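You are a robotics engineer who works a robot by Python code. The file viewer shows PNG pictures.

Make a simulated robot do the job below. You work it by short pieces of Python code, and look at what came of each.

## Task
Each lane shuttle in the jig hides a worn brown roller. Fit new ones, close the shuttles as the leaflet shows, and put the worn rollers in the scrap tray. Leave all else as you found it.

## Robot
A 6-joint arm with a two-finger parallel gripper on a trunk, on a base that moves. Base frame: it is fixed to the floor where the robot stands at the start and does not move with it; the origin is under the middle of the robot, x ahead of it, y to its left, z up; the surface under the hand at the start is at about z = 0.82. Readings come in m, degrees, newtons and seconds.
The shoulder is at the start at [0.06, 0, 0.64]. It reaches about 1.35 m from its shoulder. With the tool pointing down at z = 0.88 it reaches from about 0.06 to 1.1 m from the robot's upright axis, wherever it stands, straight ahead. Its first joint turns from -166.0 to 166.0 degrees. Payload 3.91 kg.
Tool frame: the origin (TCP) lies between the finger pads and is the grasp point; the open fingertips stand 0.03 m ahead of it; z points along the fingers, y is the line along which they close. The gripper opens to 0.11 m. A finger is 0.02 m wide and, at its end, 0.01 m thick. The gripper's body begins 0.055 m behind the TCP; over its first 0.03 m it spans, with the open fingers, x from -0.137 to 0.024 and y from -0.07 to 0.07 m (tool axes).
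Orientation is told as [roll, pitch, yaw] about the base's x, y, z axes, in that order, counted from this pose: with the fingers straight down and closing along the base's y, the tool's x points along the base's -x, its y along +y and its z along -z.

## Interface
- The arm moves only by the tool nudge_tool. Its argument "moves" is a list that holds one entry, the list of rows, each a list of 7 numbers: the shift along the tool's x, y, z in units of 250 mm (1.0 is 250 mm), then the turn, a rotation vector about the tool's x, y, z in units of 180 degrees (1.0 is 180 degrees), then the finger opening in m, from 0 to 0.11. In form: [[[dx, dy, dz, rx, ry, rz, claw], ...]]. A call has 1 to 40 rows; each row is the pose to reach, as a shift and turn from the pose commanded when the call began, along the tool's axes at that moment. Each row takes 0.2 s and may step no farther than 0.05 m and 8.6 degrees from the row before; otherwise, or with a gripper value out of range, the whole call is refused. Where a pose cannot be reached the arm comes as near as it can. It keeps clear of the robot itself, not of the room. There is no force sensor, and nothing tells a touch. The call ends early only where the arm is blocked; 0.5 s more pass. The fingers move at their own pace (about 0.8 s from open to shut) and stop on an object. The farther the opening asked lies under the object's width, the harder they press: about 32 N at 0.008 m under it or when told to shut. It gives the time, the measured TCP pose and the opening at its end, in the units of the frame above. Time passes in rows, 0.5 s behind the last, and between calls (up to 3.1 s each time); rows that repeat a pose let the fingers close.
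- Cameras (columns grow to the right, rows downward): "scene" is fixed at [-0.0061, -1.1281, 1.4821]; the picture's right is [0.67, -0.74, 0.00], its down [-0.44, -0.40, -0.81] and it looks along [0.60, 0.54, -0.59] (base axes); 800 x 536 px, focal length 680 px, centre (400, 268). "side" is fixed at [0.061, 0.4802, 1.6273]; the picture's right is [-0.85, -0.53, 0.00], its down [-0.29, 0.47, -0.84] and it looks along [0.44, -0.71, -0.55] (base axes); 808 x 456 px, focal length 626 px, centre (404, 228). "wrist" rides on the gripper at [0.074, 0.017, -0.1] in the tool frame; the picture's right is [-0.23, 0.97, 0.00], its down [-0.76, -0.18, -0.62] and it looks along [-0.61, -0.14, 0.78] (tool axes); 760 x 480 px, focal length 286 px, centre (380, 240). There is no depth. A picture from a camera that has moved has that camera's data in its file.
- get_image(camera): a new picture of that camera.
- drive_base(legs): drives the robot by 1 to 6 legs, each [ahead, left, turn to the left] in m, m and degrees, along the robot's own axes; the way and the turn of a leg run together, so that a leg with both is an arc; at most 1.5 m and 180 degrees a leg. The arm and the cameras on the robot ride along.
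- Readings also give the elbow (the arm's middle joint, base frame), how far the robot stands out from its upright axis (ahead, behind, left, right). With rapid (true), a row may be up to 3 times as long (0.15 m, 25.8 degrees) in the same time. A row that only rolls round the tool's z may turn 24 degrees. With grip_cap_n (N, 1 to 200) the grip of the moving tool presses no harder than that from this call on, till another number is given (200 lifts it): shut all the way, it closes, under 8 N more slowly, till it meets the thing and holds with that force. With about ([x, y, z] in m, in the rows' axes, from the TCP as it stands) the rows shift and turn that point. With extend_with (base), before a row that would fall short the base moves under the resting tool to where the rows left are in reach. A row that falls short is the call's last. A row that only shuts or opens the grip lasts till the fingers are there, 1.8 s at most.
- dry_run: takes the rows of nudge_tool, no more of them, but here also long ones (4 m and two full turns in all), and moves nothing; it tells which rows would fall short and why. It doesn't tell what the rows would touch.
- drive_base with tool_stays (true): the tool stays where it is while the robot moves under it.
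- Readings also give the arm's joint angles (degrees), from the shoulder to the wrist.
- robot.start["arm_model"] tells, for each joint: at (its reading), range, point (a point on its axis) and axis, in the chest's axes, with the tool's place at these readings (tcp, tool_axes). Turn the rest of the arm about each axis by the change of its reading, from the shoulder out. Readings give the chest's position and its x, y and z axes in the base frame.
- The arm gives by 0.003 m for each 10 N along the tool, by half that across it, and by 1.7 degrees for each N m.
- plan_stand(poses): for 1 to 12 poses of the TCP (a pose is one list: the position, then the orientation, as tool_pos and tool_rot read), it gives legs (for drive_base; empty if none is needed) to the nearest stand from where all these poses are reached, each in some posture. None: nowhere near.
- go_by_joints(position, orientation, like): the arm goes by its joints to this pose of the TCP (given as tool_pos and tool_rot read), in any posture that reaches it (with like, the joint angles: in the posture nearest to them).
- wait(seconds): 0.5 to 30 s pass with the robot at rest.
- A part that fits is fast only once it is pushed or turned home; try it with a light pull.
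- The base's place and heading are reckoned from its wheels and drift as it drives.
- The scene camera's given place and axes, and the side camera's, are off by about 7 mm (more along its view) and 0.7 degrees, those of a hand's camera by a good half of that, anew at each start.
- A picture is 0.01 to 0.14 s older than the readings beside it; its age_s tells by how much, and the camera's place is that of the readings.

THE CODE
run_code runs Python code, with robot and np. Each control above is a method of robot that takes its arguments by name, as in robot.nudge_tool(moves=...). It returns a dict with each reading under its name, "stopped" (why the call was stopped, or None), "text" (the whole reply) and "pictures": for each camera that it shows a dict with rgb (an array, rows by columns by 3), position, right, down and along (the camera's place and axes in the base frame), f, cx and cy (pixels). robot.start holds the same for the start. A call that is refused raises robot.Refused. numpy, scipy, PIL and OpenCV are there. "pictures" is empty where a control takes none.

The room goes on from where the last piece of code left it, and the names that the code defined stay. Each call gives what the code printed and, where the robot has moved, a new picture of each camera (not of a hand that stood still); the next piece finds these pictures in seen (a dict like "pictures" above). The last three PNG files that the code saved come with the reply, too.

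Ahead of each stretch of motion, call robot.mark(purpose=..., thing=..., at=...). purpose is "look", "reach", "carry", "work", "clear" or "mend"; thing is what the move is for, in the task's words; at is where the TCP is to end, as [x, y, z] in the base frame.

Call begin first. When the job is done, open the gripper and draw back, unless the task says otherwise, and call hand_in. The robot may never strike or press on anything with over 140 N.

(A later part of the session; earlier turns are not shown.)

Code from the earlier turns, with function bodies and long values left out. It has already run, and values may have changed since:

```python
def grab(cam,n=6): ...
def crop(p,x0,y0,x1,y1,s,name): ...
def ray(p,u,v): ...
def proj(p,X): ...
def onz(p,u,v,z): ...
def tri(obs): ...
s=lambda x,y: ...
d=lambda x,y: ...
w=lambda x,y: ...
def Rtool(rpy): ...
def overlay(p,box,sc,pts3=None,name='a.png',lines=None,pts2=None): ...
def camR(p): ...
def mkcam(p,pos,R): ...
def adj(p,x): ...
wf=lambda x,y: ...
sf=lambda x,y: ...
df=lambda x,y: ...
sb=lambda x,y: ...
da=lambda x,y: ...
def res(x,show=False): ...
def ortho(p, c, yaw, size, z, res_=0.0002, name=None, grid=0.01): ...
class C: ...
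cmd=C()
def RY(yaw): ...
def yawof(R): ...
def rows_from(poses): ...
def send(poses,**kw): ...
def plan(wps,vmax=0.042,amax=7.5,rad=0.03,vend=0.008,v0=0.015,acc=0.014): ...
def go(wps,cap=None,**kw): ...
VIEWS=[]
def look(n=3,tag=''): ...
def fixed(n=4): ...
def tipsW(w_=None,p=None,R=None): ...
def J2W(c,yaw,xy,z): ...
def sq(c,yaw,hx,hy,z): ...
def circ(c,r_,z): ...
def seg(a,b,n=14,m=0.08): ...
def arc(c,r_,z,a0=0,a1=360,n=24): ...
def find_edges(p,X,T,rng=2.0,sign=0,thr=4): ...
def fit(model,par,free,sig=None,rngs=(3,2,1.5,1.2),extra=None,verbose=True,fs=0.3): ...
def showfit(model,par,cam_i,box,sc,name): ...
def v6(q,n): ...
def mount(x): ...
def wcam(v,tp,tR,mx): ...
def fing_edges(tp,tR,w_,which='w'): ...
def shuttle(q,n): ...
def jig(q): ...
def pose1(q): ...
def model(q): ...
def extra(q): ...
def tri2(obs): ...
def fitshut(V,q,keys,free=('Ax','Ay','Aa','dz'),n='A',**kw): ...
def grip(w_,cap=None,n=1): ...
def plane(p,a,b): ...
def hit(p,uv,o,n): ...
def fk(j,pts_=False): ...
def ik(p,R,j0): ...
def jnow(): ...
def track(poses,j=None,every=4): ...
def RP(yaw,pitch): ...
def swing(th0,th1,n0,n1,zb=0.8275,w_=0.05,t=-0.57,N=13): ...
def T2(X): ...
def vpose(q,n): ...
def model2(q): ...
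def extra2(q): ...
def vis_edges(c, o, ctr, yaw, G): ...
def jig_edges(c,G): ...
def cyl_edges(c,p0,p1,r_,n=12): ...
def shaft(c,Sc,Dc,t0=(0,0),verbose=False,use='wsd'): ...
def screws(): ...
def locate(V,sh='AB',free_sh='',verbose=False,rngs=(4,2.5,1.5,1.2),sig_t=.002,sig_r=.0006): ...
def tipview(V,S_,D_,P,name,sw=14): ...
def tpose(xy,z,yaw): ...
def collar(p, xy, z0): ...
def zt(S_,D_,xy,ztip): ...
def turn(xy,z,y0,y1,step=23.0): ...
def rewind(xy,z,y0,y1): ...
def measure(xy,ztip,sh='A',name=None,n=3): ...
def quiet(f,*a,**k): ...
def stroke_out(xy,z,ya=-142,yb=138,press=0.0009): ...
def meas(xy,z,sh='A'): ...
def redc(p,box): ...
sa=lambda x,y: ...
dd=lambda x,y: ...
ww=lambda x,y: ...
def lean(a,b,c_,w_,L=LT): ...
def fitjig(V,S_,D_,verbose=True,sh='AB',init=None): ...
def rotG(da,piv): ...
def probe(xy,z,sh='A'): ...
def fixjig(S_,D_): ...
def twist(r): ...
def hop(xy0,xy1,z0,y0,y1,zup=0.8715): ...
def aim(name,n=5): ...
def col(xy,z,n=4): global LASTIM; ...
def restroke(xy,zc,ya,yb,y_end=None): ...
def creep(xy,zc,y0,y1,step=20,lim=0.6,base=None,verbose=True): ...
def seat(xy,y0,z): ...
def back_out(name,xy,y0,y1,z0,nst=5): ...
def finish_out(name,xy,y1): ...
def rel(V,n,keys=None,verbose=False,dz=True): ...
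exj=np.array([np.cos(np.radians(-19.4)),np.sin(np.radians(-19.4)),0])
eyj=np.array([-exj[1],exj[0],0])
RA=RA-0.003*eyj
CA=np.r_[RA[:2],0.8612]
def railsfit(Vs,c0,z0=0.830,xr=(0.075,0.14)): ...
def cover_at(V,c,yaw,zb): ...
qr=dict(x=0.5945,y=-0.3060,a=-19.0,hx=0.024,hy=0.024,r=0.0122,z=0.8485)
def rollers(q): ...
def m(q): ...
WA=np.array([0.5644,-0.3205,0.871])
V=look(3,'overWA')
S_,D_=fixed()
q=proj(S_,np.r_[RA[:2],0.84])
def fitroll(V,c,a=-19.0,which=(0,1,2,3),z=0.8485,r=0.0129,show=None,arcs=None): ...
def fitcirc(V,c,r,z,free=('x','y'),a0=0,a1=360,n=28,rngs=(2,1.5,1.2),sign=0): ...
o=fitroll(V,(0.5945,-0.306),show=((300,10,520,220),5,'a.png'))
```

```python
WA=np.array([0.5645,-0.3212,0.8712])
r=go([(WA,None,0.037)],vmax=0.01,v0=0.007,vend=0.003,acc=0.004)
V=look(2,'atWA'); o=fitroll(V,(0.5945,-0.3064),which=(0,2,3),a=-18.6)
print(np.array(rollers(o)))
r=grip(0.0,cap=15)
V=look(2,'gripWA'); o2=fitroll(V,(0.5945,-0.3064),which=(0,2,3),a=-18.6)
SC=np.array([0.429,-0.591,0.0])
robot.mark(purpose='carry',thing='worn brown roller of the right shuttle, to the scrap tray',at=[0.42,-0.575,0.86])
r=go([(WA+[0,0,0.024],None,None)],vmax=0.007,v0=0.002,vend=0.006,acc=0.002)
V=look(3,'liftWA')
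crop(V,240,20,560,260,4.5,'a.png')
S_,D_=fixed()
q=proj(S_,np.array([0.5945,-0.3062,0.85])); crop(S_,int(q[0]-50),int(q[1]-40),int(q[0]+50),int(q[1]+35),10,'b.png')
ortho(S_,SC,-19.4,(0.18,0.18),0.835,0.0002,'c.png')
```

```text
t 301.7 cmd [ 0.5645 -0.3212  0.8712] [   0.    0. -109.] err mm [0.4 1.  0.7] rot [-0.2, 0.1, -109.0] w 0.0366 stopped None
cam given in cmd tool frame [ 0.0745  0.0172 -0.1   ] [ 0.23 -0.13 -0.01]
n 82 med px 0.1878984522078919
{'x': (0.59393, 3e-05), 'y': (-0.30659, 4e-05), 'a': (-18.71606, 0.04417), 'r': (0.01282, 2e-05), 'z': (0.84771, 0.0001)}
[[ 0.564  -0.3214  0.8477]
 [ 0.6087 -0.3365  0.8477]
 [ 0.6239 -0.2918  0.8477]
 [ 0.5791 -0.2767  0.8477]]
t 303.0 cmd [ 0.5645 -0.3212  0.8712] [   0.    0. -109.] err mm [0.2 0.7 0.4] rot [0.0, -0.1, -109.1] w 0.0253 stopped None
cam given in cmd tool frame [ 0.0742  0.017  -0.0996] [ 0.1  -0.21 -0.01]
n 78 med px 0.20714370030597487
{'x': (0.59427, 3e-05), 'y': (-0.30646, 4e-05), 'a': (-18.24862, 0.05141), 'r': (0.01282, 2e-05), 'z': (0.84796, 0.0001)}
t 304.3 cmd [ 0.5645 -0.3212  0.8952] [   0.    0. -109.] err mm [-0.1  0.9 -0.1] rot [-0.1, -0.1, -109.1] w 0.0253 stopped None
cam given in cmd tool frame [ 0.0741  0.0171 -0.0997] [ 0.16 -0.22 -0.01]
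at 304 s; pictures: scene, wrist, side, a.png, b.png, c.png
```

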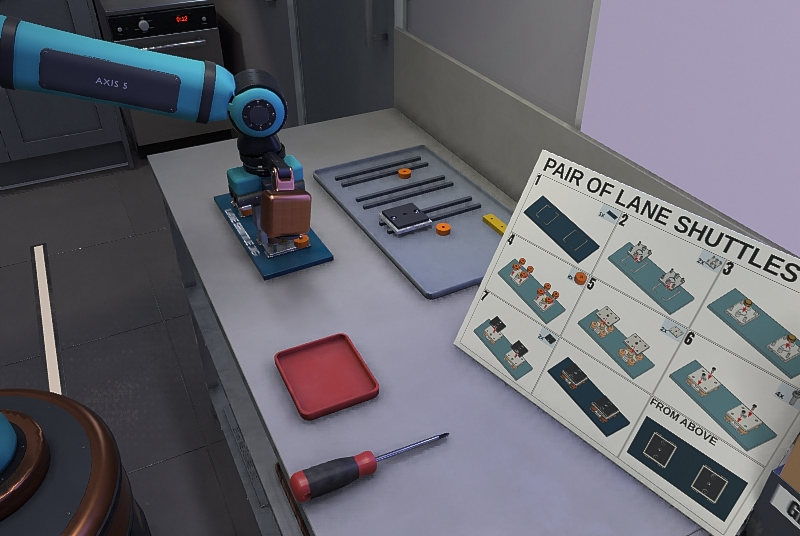

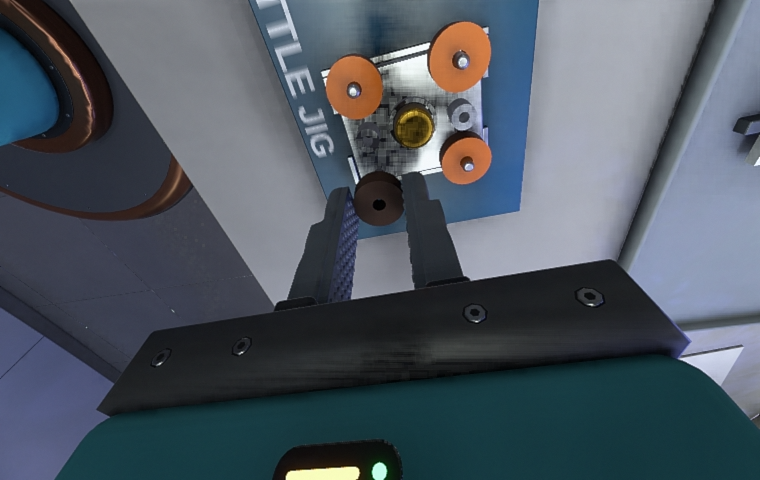

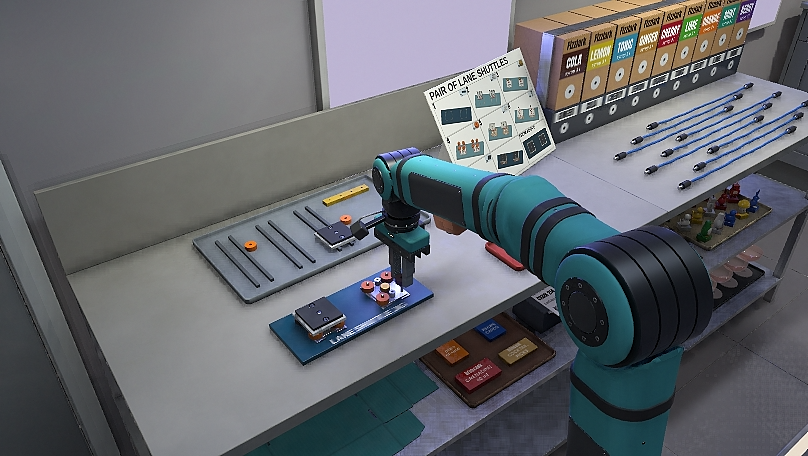

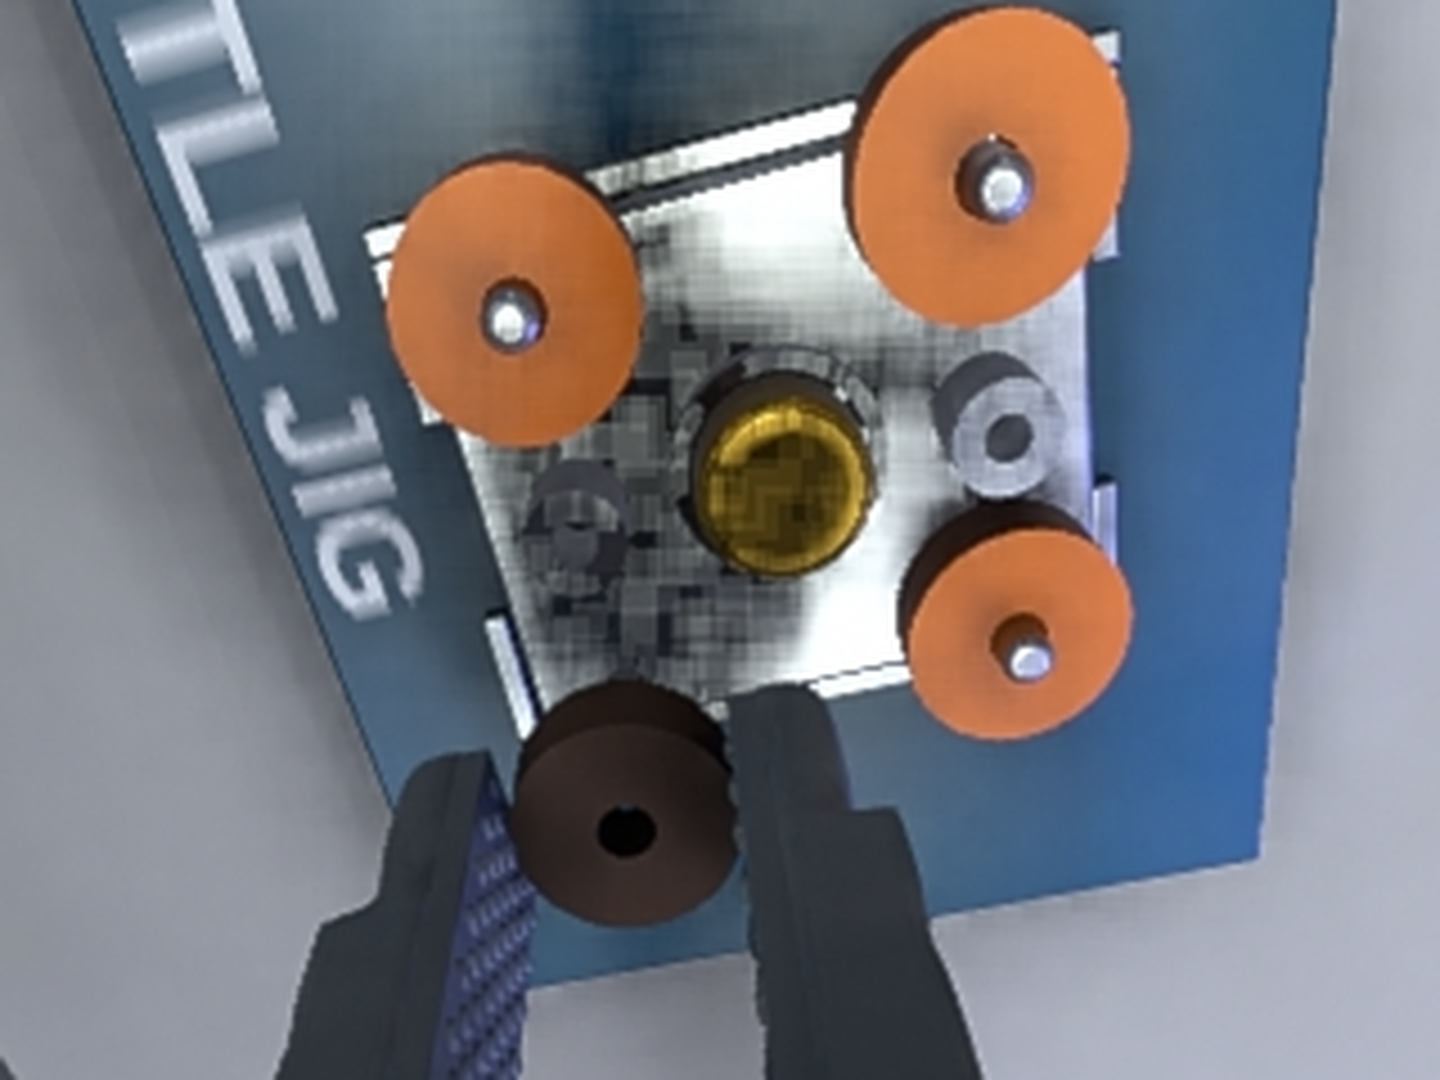

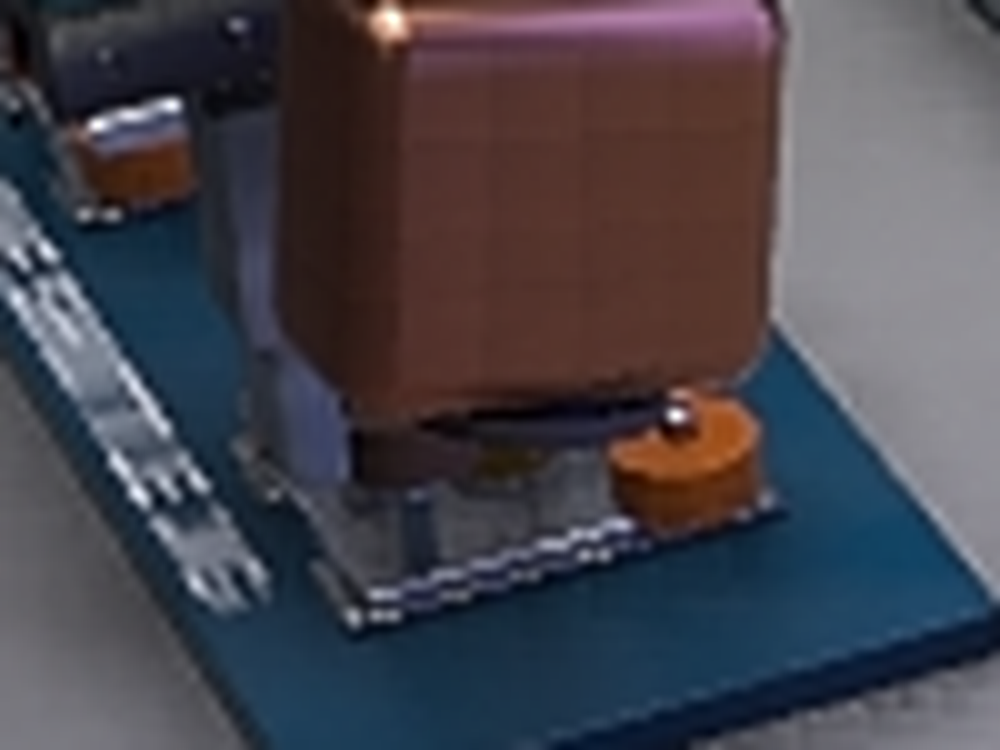

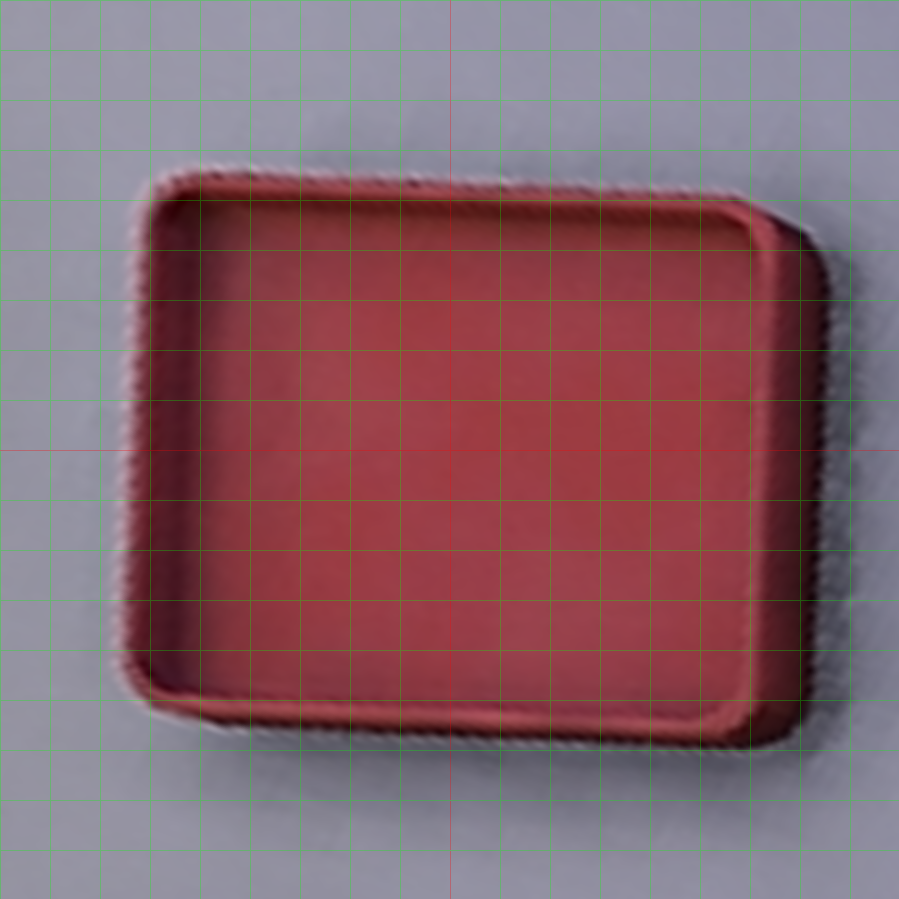

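```python
c=fitcirc(V,cmd.p,0.0128,cmd.p[2]-0.0233,('x','y','z'),a0=-19+20,a1=-19+340); print(c['x'],c['y'],c['z'],cmd.R.T@(np.array([c['x'],c['y'],c['z']])-cmd.p))
S1=np.r_[(SC-0.018*eyj)[:2],0.8590]
robot.mark(purpose='carry',thing='worn brown roller of the right shuttle, to the scrap tray',at=S1.tolist())
r=go([(np.r_[WA[:2]-0.02*eyj[:2],0.905],None,None),(np.r_[S1[:2],0.90],-110,None),(S1,None,None,0.014)],vmax=0.042,v0=0.012,vend=0.003,rad=0.025,acc=0.012)
V=look(2,'scrap1')
crop(V,200,40,560,310,4,'a.png')
S_,D_=fixed()
q=proj(S_,np.r_[S1[:2],0.83]); crop(S_,int(q[0]-70),int(q[1]-60),int(q[0]+70),int(q[1]+45),8,'b.png')
```

```text
0.5642017115898329 -0.3219367846586283 0.8713287496611817 [-0.0008 -0.      0.0239]
t 307.5 cmd [ 0.423 -0.608  0.859] [   0.    0. -110.] err mm [ 0.6  0.8 -0.3] rot [-0.1, 0.0, -110.0] w 0.0253 stopped None
cam given in cmd tool frame [ 0.0744  0.0182 -0.1   ] [ 0.28 -0.18 -0.11]
at 307 s; pictures: scene, wrist, side, a.png, b.png
```

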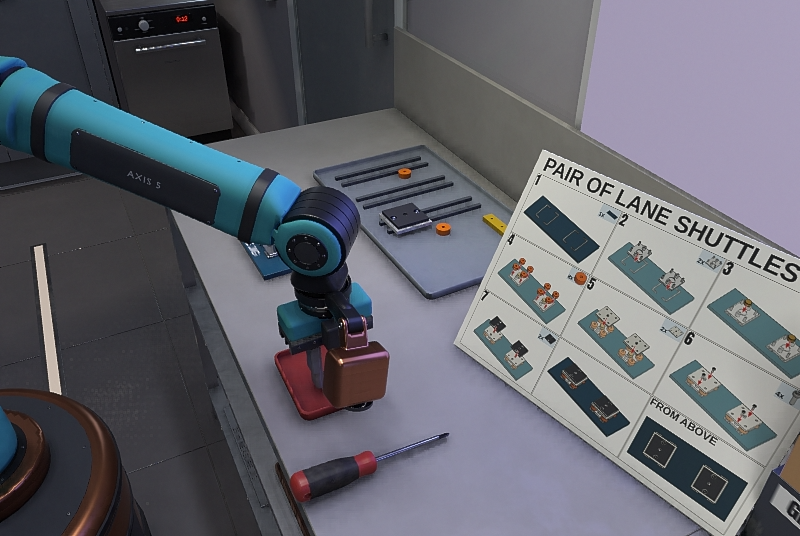

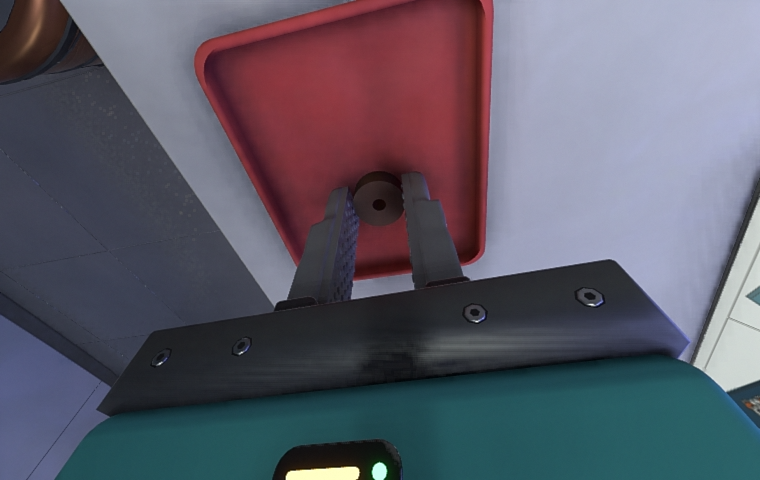

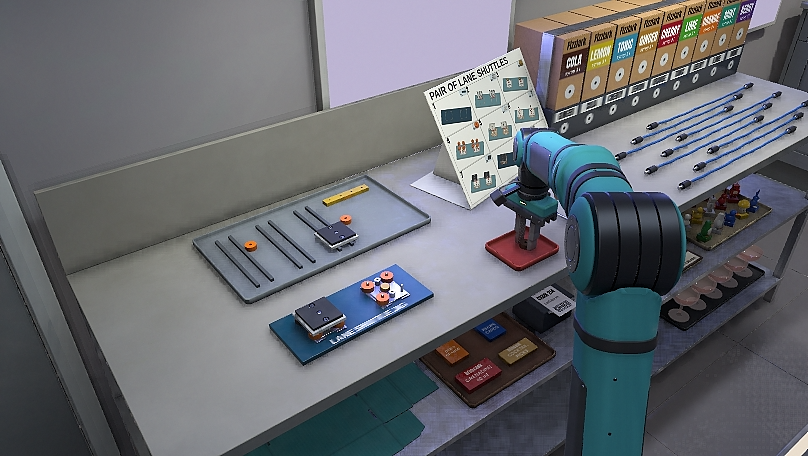

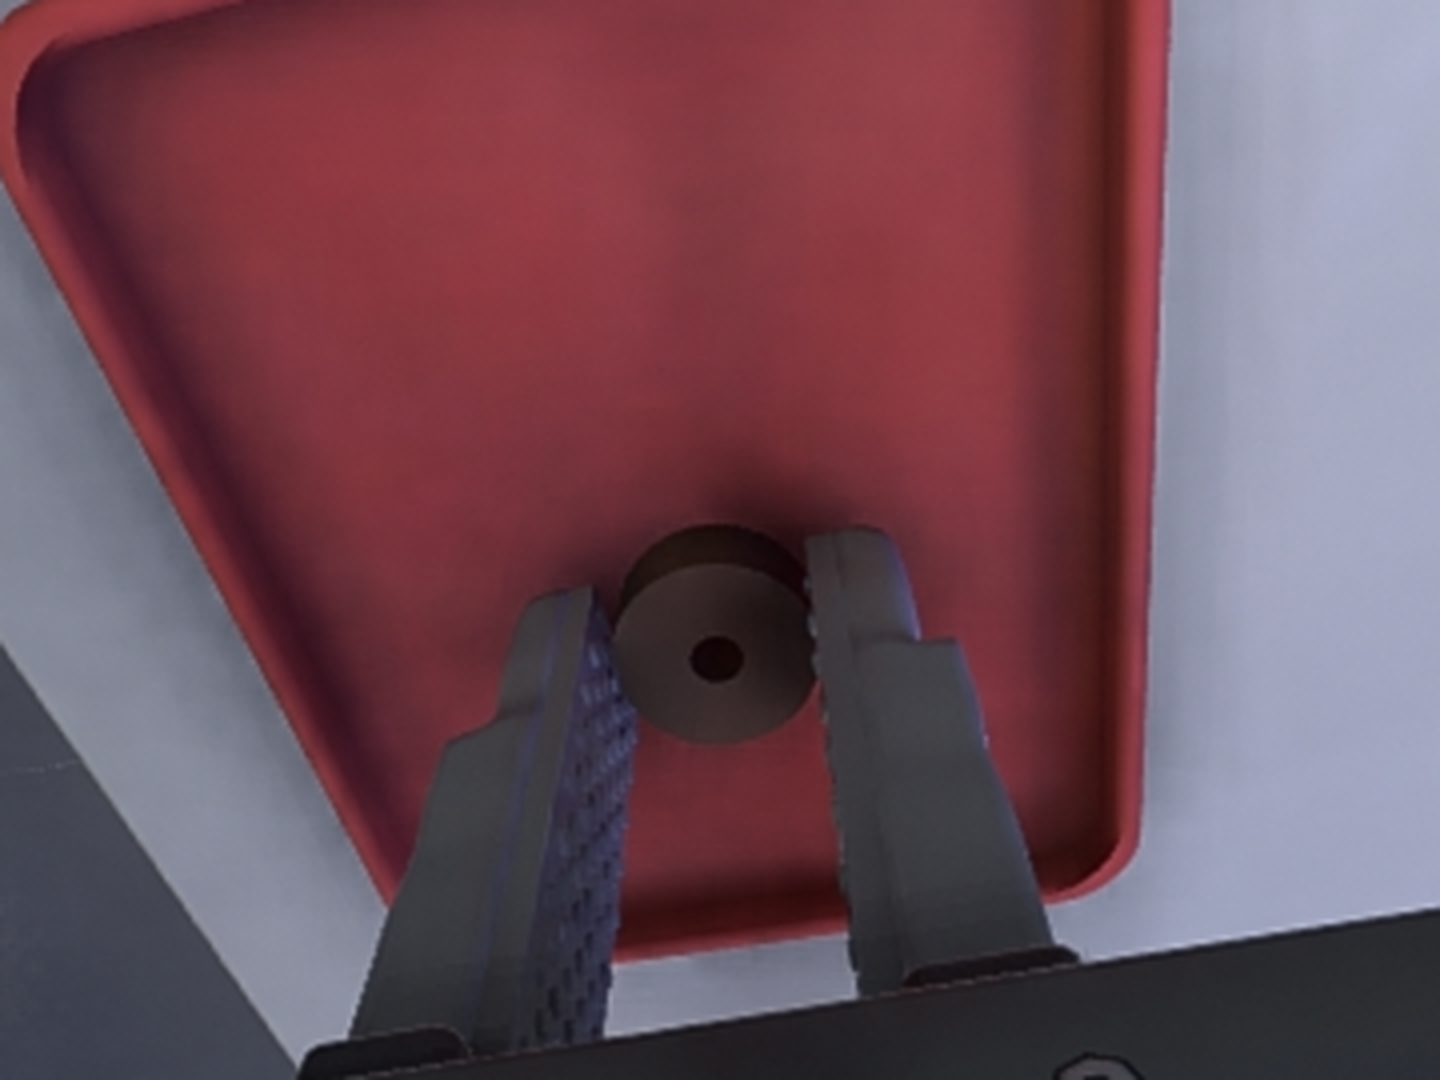

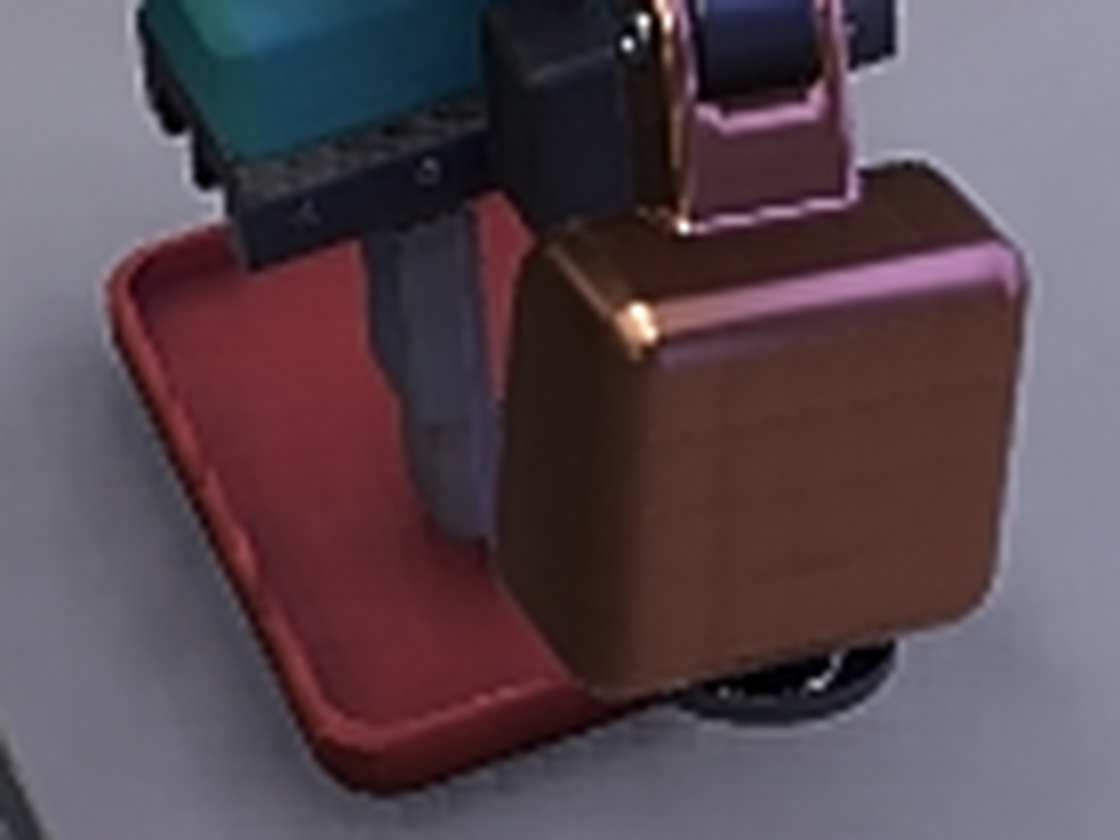

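```python
N2=np.array([0.8192,-0.4797,0.858])
robot.mark(purpose='clear',thing='worn roller, left in the scrap tray',at=(S1+[0,0,0.03]).tolist())
r=send([(S1,cmd.R.copy(),0.033),(S1+[0,0,0.002],cmd.R.copy(),0.040)])
robot.mark(purpose='reach',thing='new orange roller for the right shuttle',at=N2.tolist())
r=go([(np.r_[S1[:2],0.895],None,0.042,0.022),(np.array([0.60,-0.495,0.905]),None,None),(np.r_[N2[:2]-[0.02,0],0.905],-109.2,None),(np.r_[N2[:2],0.882],None,0.042,0.02)],v0=0.008,vend=0.006,rad=0.06)
V=look(3,'overN2')
c=fitcirc(V,N2,0.0128,0.835,('x','y','z'),rngs=(6,4,2,1.5,1.2)); print(c['x'],c['y'],c['z'],c['n'])
showfit(c['_m'],c,V,(280,100,480,260),6,'a.png')
```

```text
t 308.5 cmd [ 0.423 -0.608  0.861] [   0.    0. -110.] err mm [-0.1  1.   0.7] rot [-0.3, 0.0, -110.0] w 0.0401 stopped None
t 312.0 cmd [ 0.8192 -0.4797  0.882 ] [   0.     0.  -109.2] err mm [-2.   0.7  0.1] rot [-0.2, -0.2, -109.1] w 0.0424 stopped None
cam given in cmd tool frame [ 0.0753  0.0132 -0.0993] [ 0.16 -0.18 -0.23]
0.8212099745402194 -0.4821727112742315 0.8346139688203016 28
at 312 s; pictures: scene, wrist, side, a.png
```

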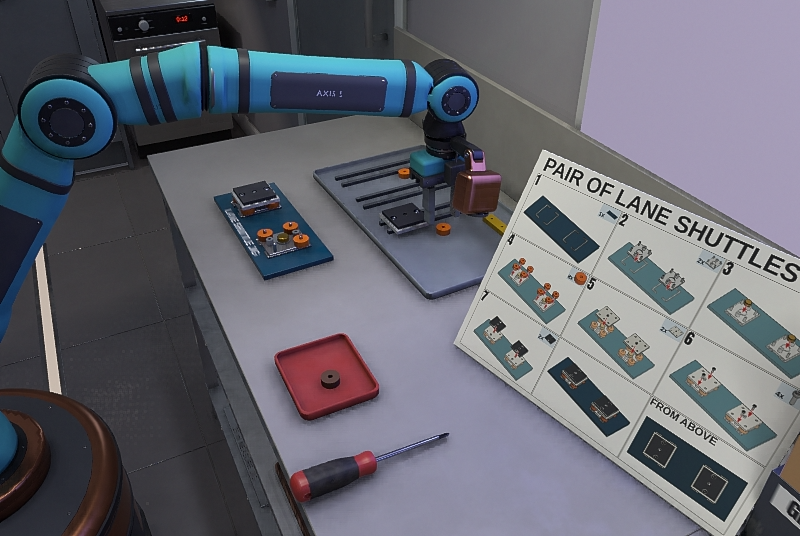

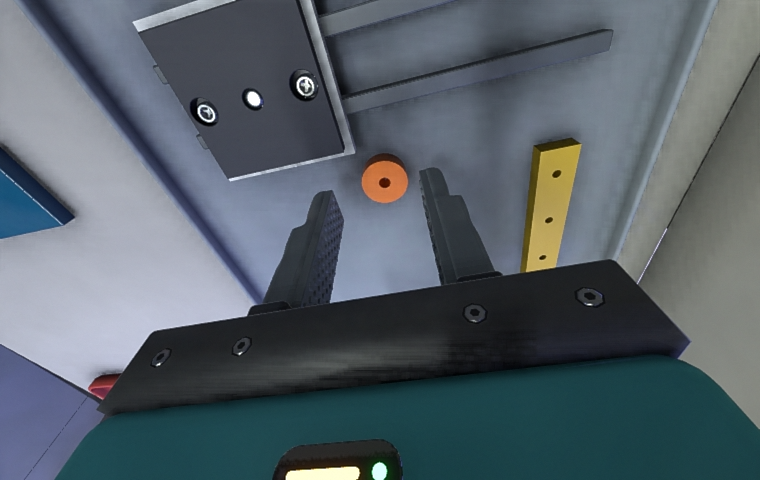

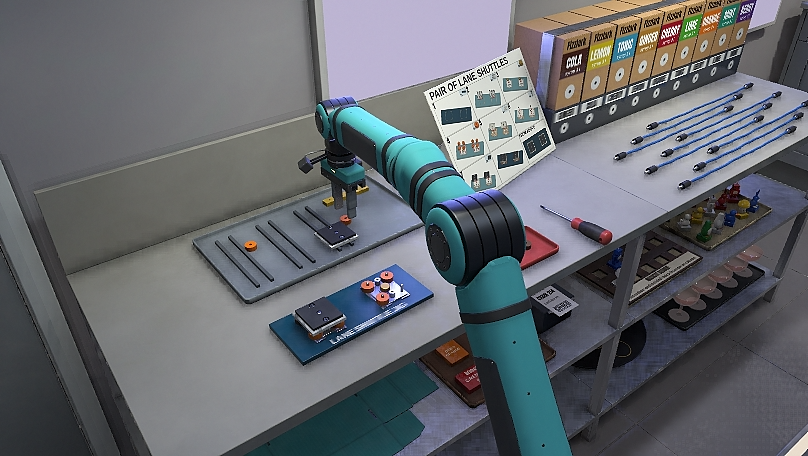

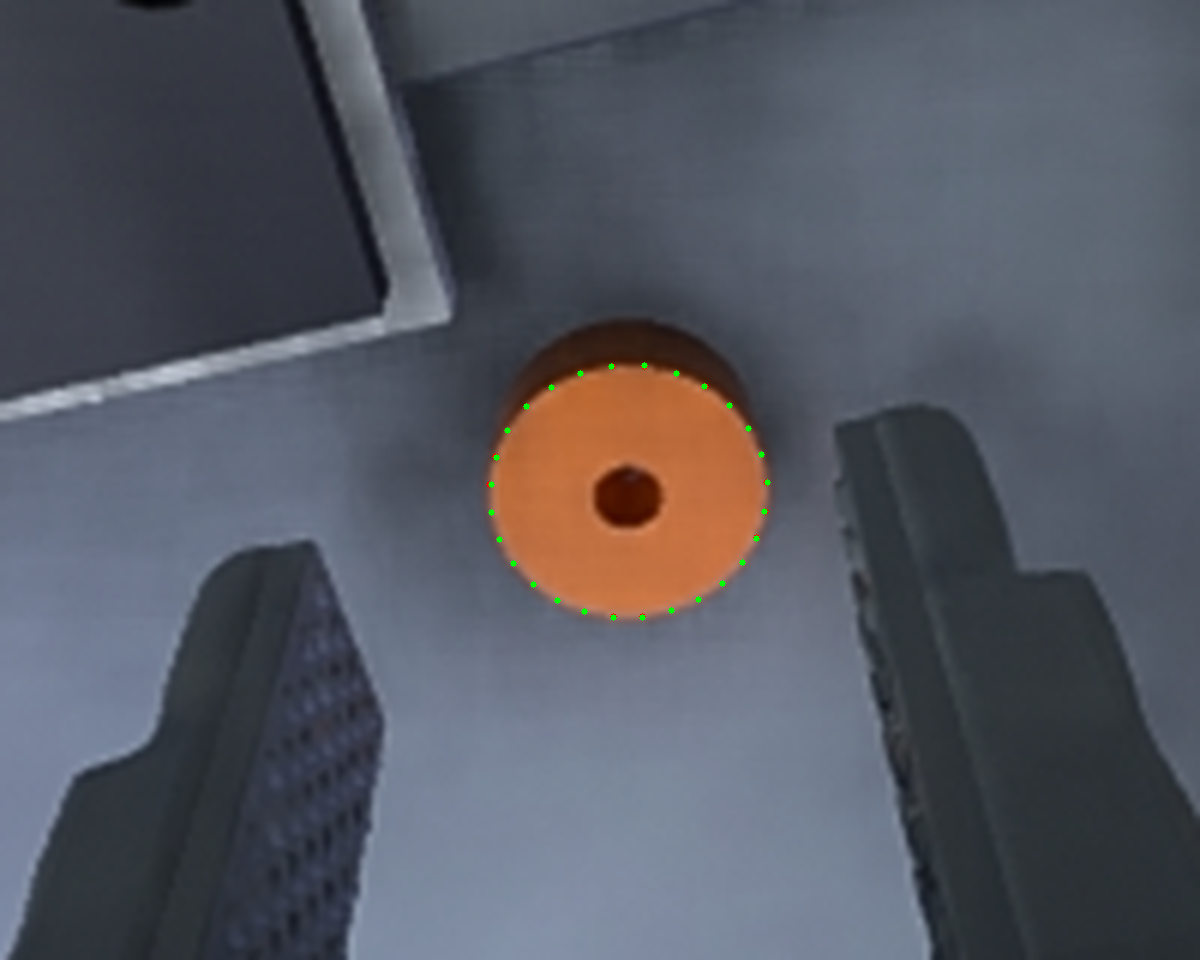

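```python
N2=np.array([0.8207,-0.4817,0.8574])
r=go([(N2+[0,0,0.008],None,0.039),(N2,None,0.037)],vmax=0.012,v0=0.008,vend=0.003,acc=0.005,rad=0.005)
r=grip(0.0,cap=22)
def held(V,zt=0.0235):
    P=V['tp']+V['tR']@np.array([0,0,zt])
    c=fitcirc(V,P,0.0128,P[2],('x','y','z'),rngs=(5,3,2,1.5,1.2))
    X=np.array([c['x'],c['y'],c['z']]); h=fitcirc(V,X,0.0033,c['z'],('x','y','r'),n=16,rngs=(1.5,1.2))
    print('held roller in tool mm',(V['tR'].T@(X-V['tp'])*1000).round(2),'hole off',np.round([(h['x']-X[0])*1e3,(h['y']-X[1])*1e3,h['r']*1e3],2),c['n'])
    return X
V=look(2,'gripN2'); X=held(V)
PA=np.array([0.5644,-0.3212,0.8712])
robot.mark(purpose='carry',thing='new roller, onto the empty pin of the right shuttle',at=PA.tolist())
r=go([(np.r_[N2[:2],0.905],None,None,0.025),(np.r_[PA[:2]+[0.015,-0.009],0.912],-109.0,None),(np.r_[PA[:2],0.8945],None,None,0.012)],v0=0.008,vend=0.003,rad=0.025,acc=0.012)
V=look(3,'overPA'); X=held(V)
o=fitroll(V,(0.5945,-0.3064),which=(1,2,3),a=-18.4,show=((280,10,520,240),5,'a.png'))
print('pin',rollers(o)[0],'roller',X,'need',(rollers(o)[0]-X)*1000)
```

```text
t 313.3 cmd [ 0.8207 -0.4817  0.8574] [   0.     0.  -109.2] err mm [-0.5  1.  -0.1] rot [-0.3, -0.1, -109.1] w 0.0375 stopped None
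t 314.2 cmd [ 0.8207 -0.4817  0.8574] [   0.     0.  -109.2] err mm [-0.2  0.9  0.4] rot [-0.1, -0.2, -109.1] w 0.0248 stopped None
cam given in cmd tool frame [ 0.0748  0.0159 -0.0988] [ 0.14 -0.34 -0.24]
held roller in tool mm [-0.44  0.21 23.04] hole off [-0.12  0.03  3.2 ] 25
t 317.3 cmd [ 0.5644 -0.3212  0.8945] [   0.    0. -109.] err mm [-0.5  0.4 -0.5] rot [-0.1, -0.3, -109.1] w 0.0248 stopped None
cam given in cmd tool frame [ 0.0745  0.0167 -0.0996] [ 0.19 -0.23 -0.1 ]
held roller in tool mm [-0.57  0.21 23.26] hole off [-0.17  0.    3.17] 25
n 80 med px 0.20264536229070107
{'x': (0.59484, 3e-05), 'y': (-0.30597, 5e-05), 'a': (-18.38901, 0.05413), 'r': (0.01285, 2e-05), 'z': (0.84833, 0.00014)}
pin [ 0.565  -0.3209  0.8483] roller [ 0.5644 -0.3218  0.8712] need [  0.5799   0.8868 -22.9139]
at 317 s; pictures: scene, wrist, side, a.png
```

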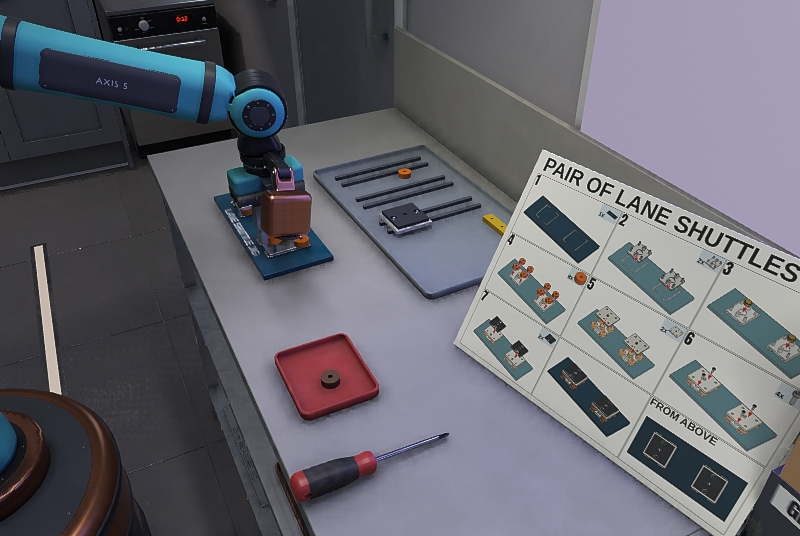

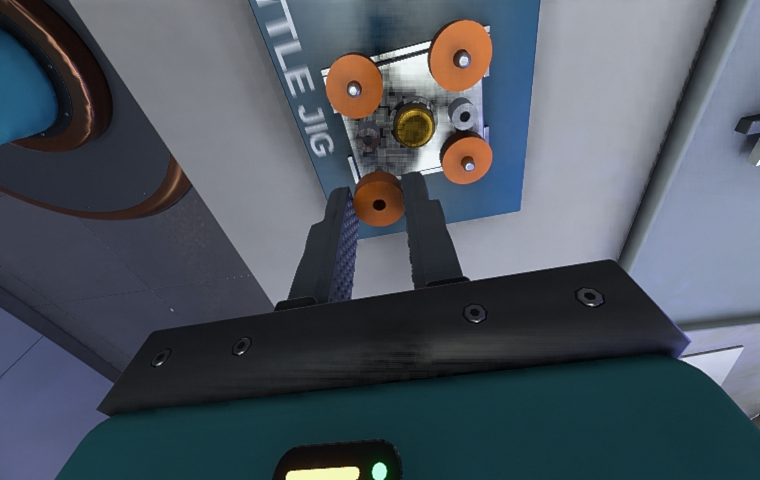

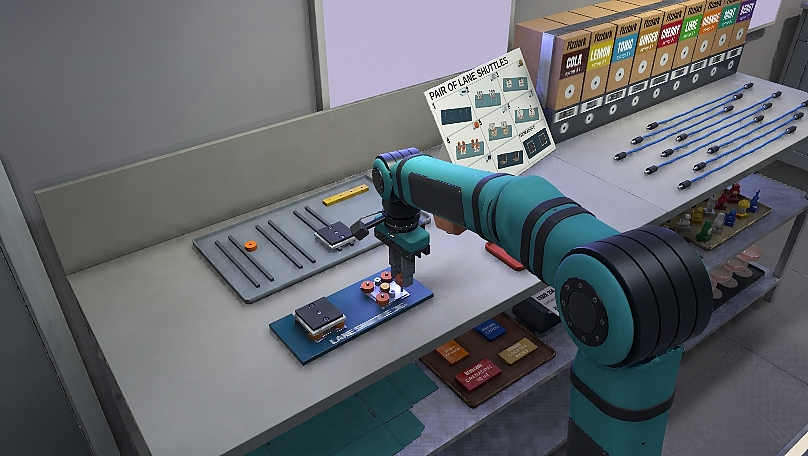

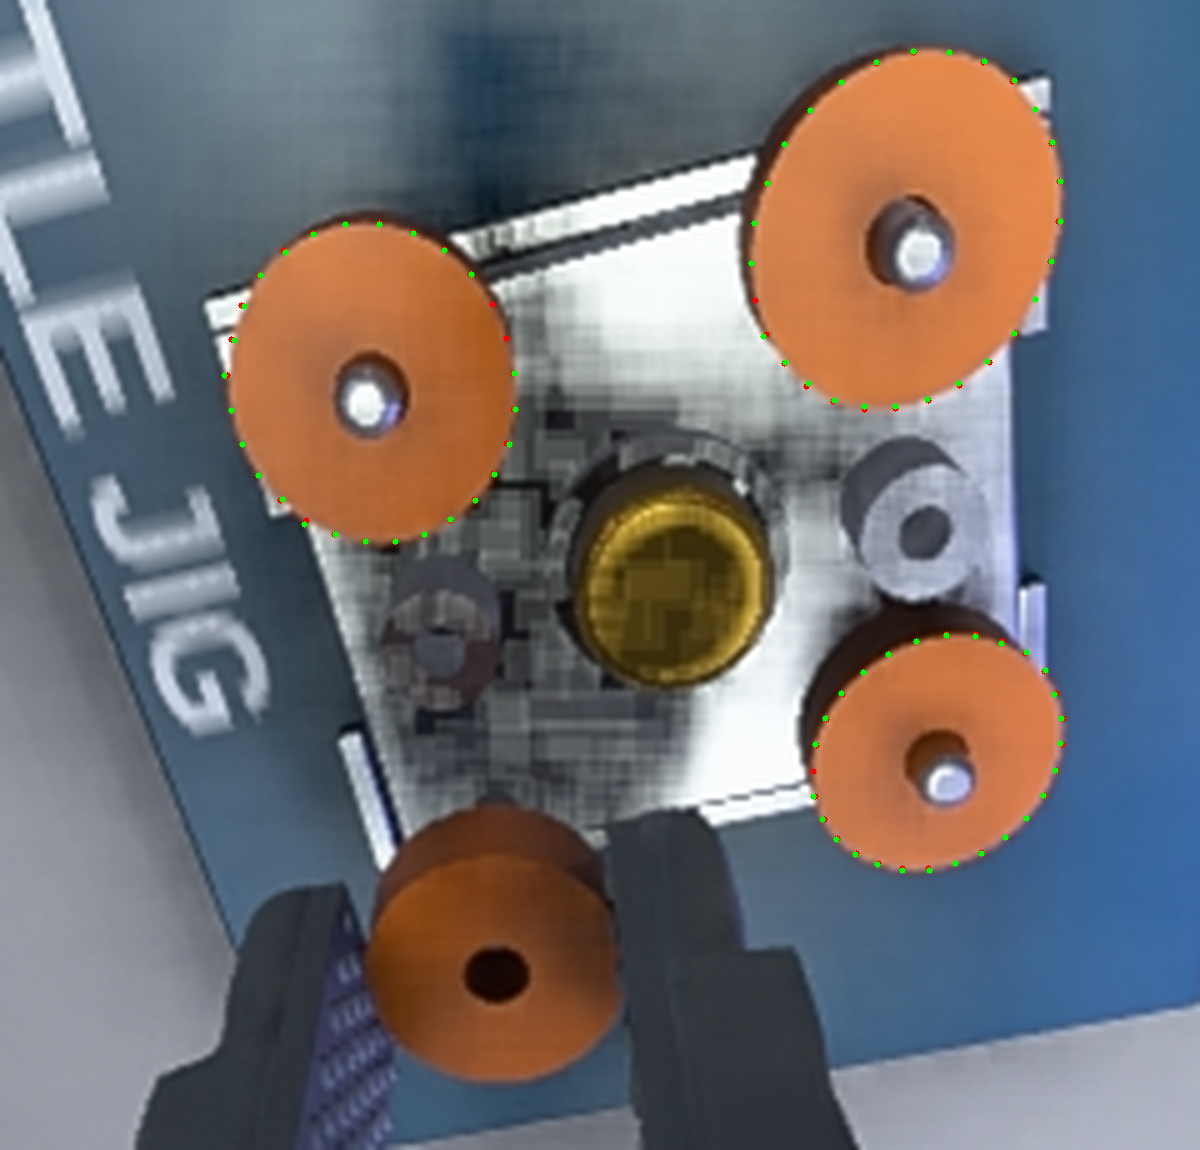

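```python
Vr=[v for v in VIEWS if v.get('tag')=='liftWA'][-1]
Xr=held(Vr); orr=fitroll(Vr,(0.5945,-0.3064),which=(1,2,3),a=-18.4); print('reference need',(rollers(orr)[0]-Xr)*1000)
PA=np.array([0.5648,-0.3207,0.8712])
r=go([(np.r_[PA[:2],0.8915],None,None),(np.r_[PA[:2],0.8855],None,None)],vmax=0.0025,v0=0.002,vend=0.002,acc=0.002,rad=0.001)
V=look(3,'inPA'); X=held(V)
o=fitroll(V,(0.5945,-0.3064),which=(1,2,3),a=-18.4,show=((280,10,520,240),5,'a.png'))
print('pin',rollers(o)[0],'roller',X,'need',(rollers(o)[0]-X)*1000)
```

```text
held roller in tool mm [-0.81 -0.03 23.91] hole off [-0.1  -0.11  3.16] 22
n 81 med px 0.2706941298045701
{'x': (0.59454, 3e-05), 'y': (-0.30635, 5e-05), 'a': (-18.31903, 0.05593), 'r': (0.01284, 3e-05), 'z': (0.84833, 0.00014)}
reference need [  0.5043   0.6199 -22.9536]
t 318.4 cmd [ 0.5648 -0.3207  0.8855] [   0.    0. -109.] err mm [ 0.2 -0.8  0.4] rot [-0.1, -0.3, -109.1] w 0.0248 stopped None
cam given in cmd tool frame [ 0.0745  0.0161 -0.0998] [ 0.13 -0.21 -0.01]
held roller in tool mm [-0.66  0.17 23.4 ] hole off [-0.12  0.02  3.18] 26
n 79 med px 0.18090918350682353
{'x': (0.59468, 3e-05), 'y': (-0.30658, 4e-05), 'a': (-18.39012, 0.04942), 'r': (0.01286, 2e-05), 'z': (0.84756, 0.00012)}
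pin [ 0.5648 -0.3215  0.8476] roller [ 0.5647 -0.3214  0.8621] need [  0.0946  -0.1469 -14.5414]
at 318 s; pictures: scene, wrist, side, a.png
```

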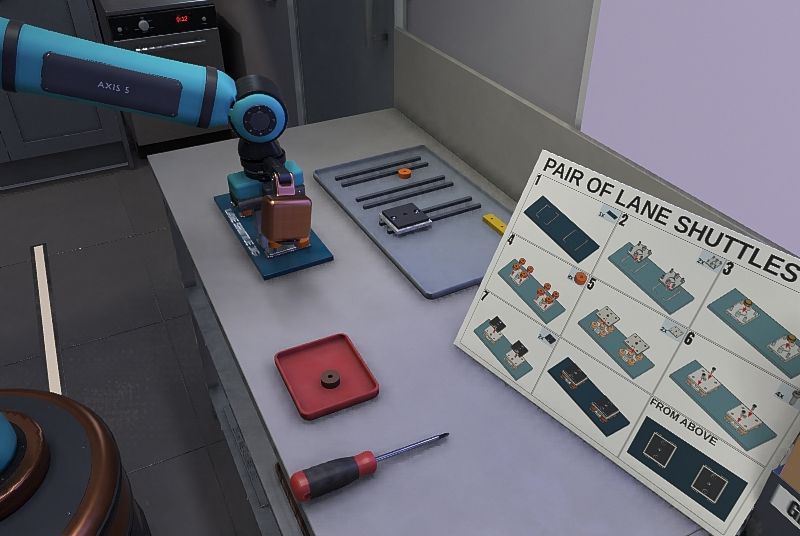

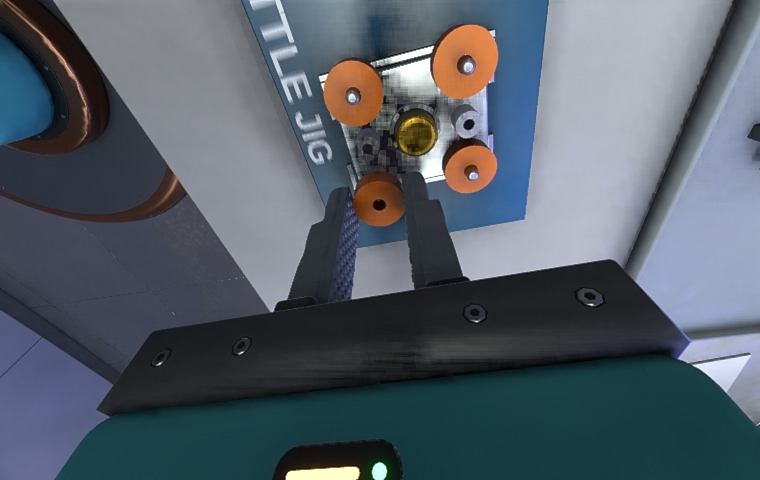

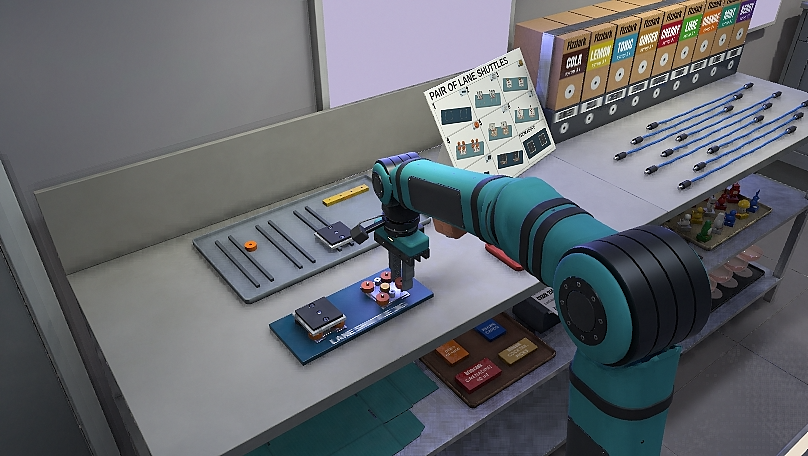

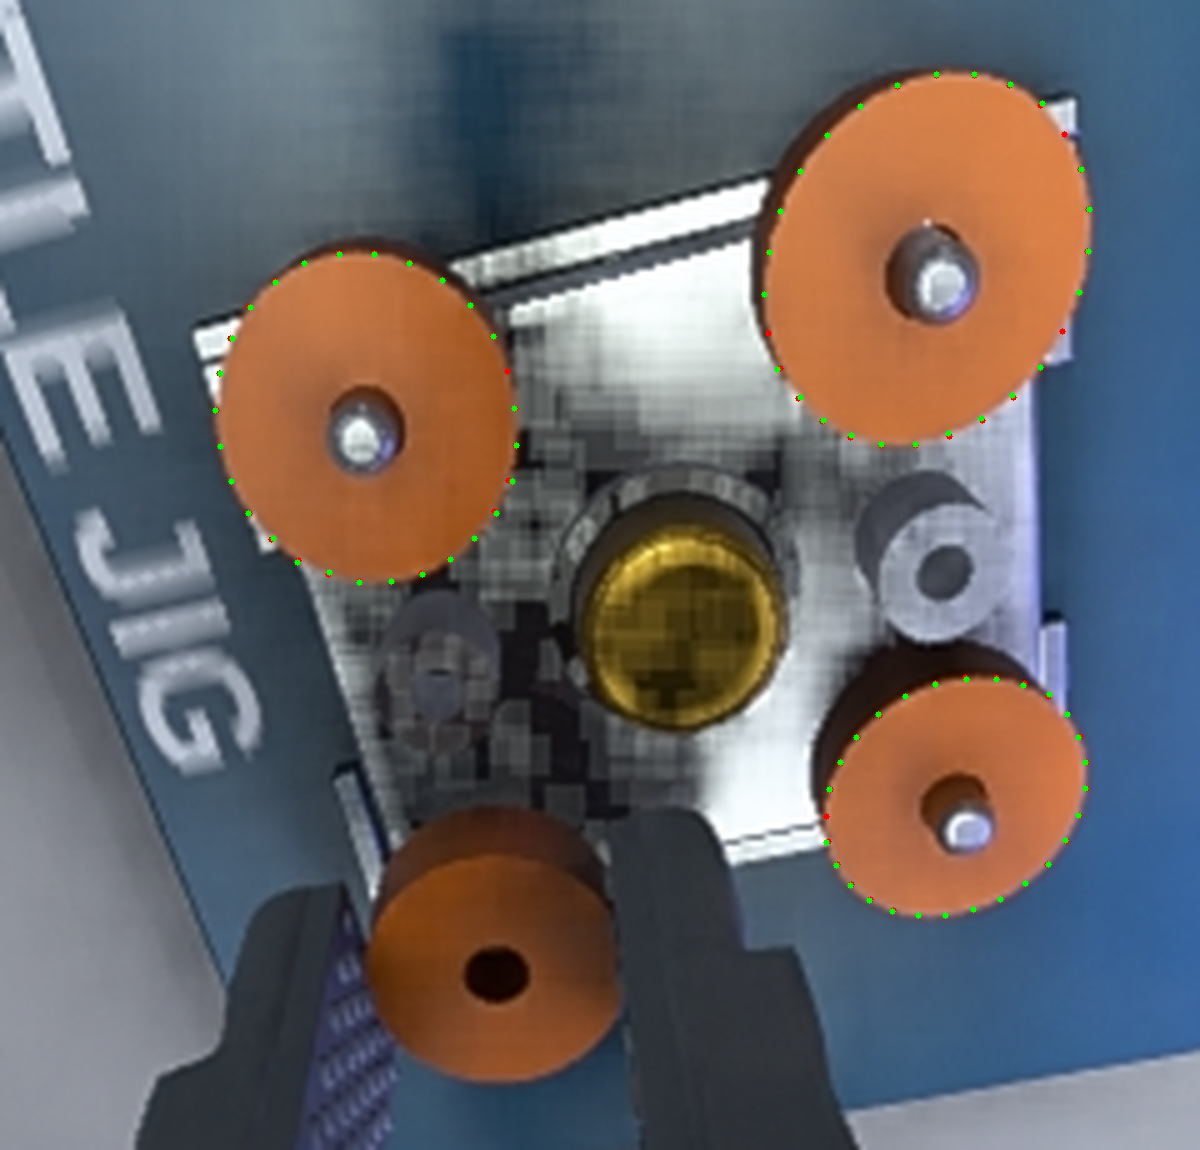

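```python
r=go([(np.r_[PA[:2],0.8695],None,None)],vmax=0.004,v0=0.002,vend=0.002,acc=0.002)
V=look(3,'homePA'); X=held(V)
o=fitroll(V,(0.5945,-0.3064),which=(1,2,3),a=-18.4,show=((270,10,540,260),4.5,'a.png'))
print('pin',rollers(o)[0],'roller',X,'need',(rollers(o)[0]-X)*1000)
```

```text
t 319.7 cmd [ 0.5648 -0.3207  0.8695] [   0.    0. -109.] err mm [-0.5  0.7  2.3] rot [-0.1, -0.2, -109.1] w 0.0248 stopped None
cam given in cmd tool frame [ 0.0749  0.0158 -0.1008] [ 0.1  -0.25 -0.15]
held roller in tool mm [-0.48  0.16 23.11] hole off [0.08 0.2  3.15] 25
n 83 med px 0.2670776696941379
{'x': (0.59448, 3e-05), 'y': (-0.30643, 4e-05), 'a': (-18.61239, 0.05019), 'r': (0.01286, 2e-05), 'z': (0.84602, 0.0001)}
pin [ 0.5646 -0.3213  0.846 ] roller [ 0.5648 -0.3212  0.8464] need [-0.2125 -0.0545 -0.3682]
at 320 s; pictures: scene, wrist, side, a.png
```

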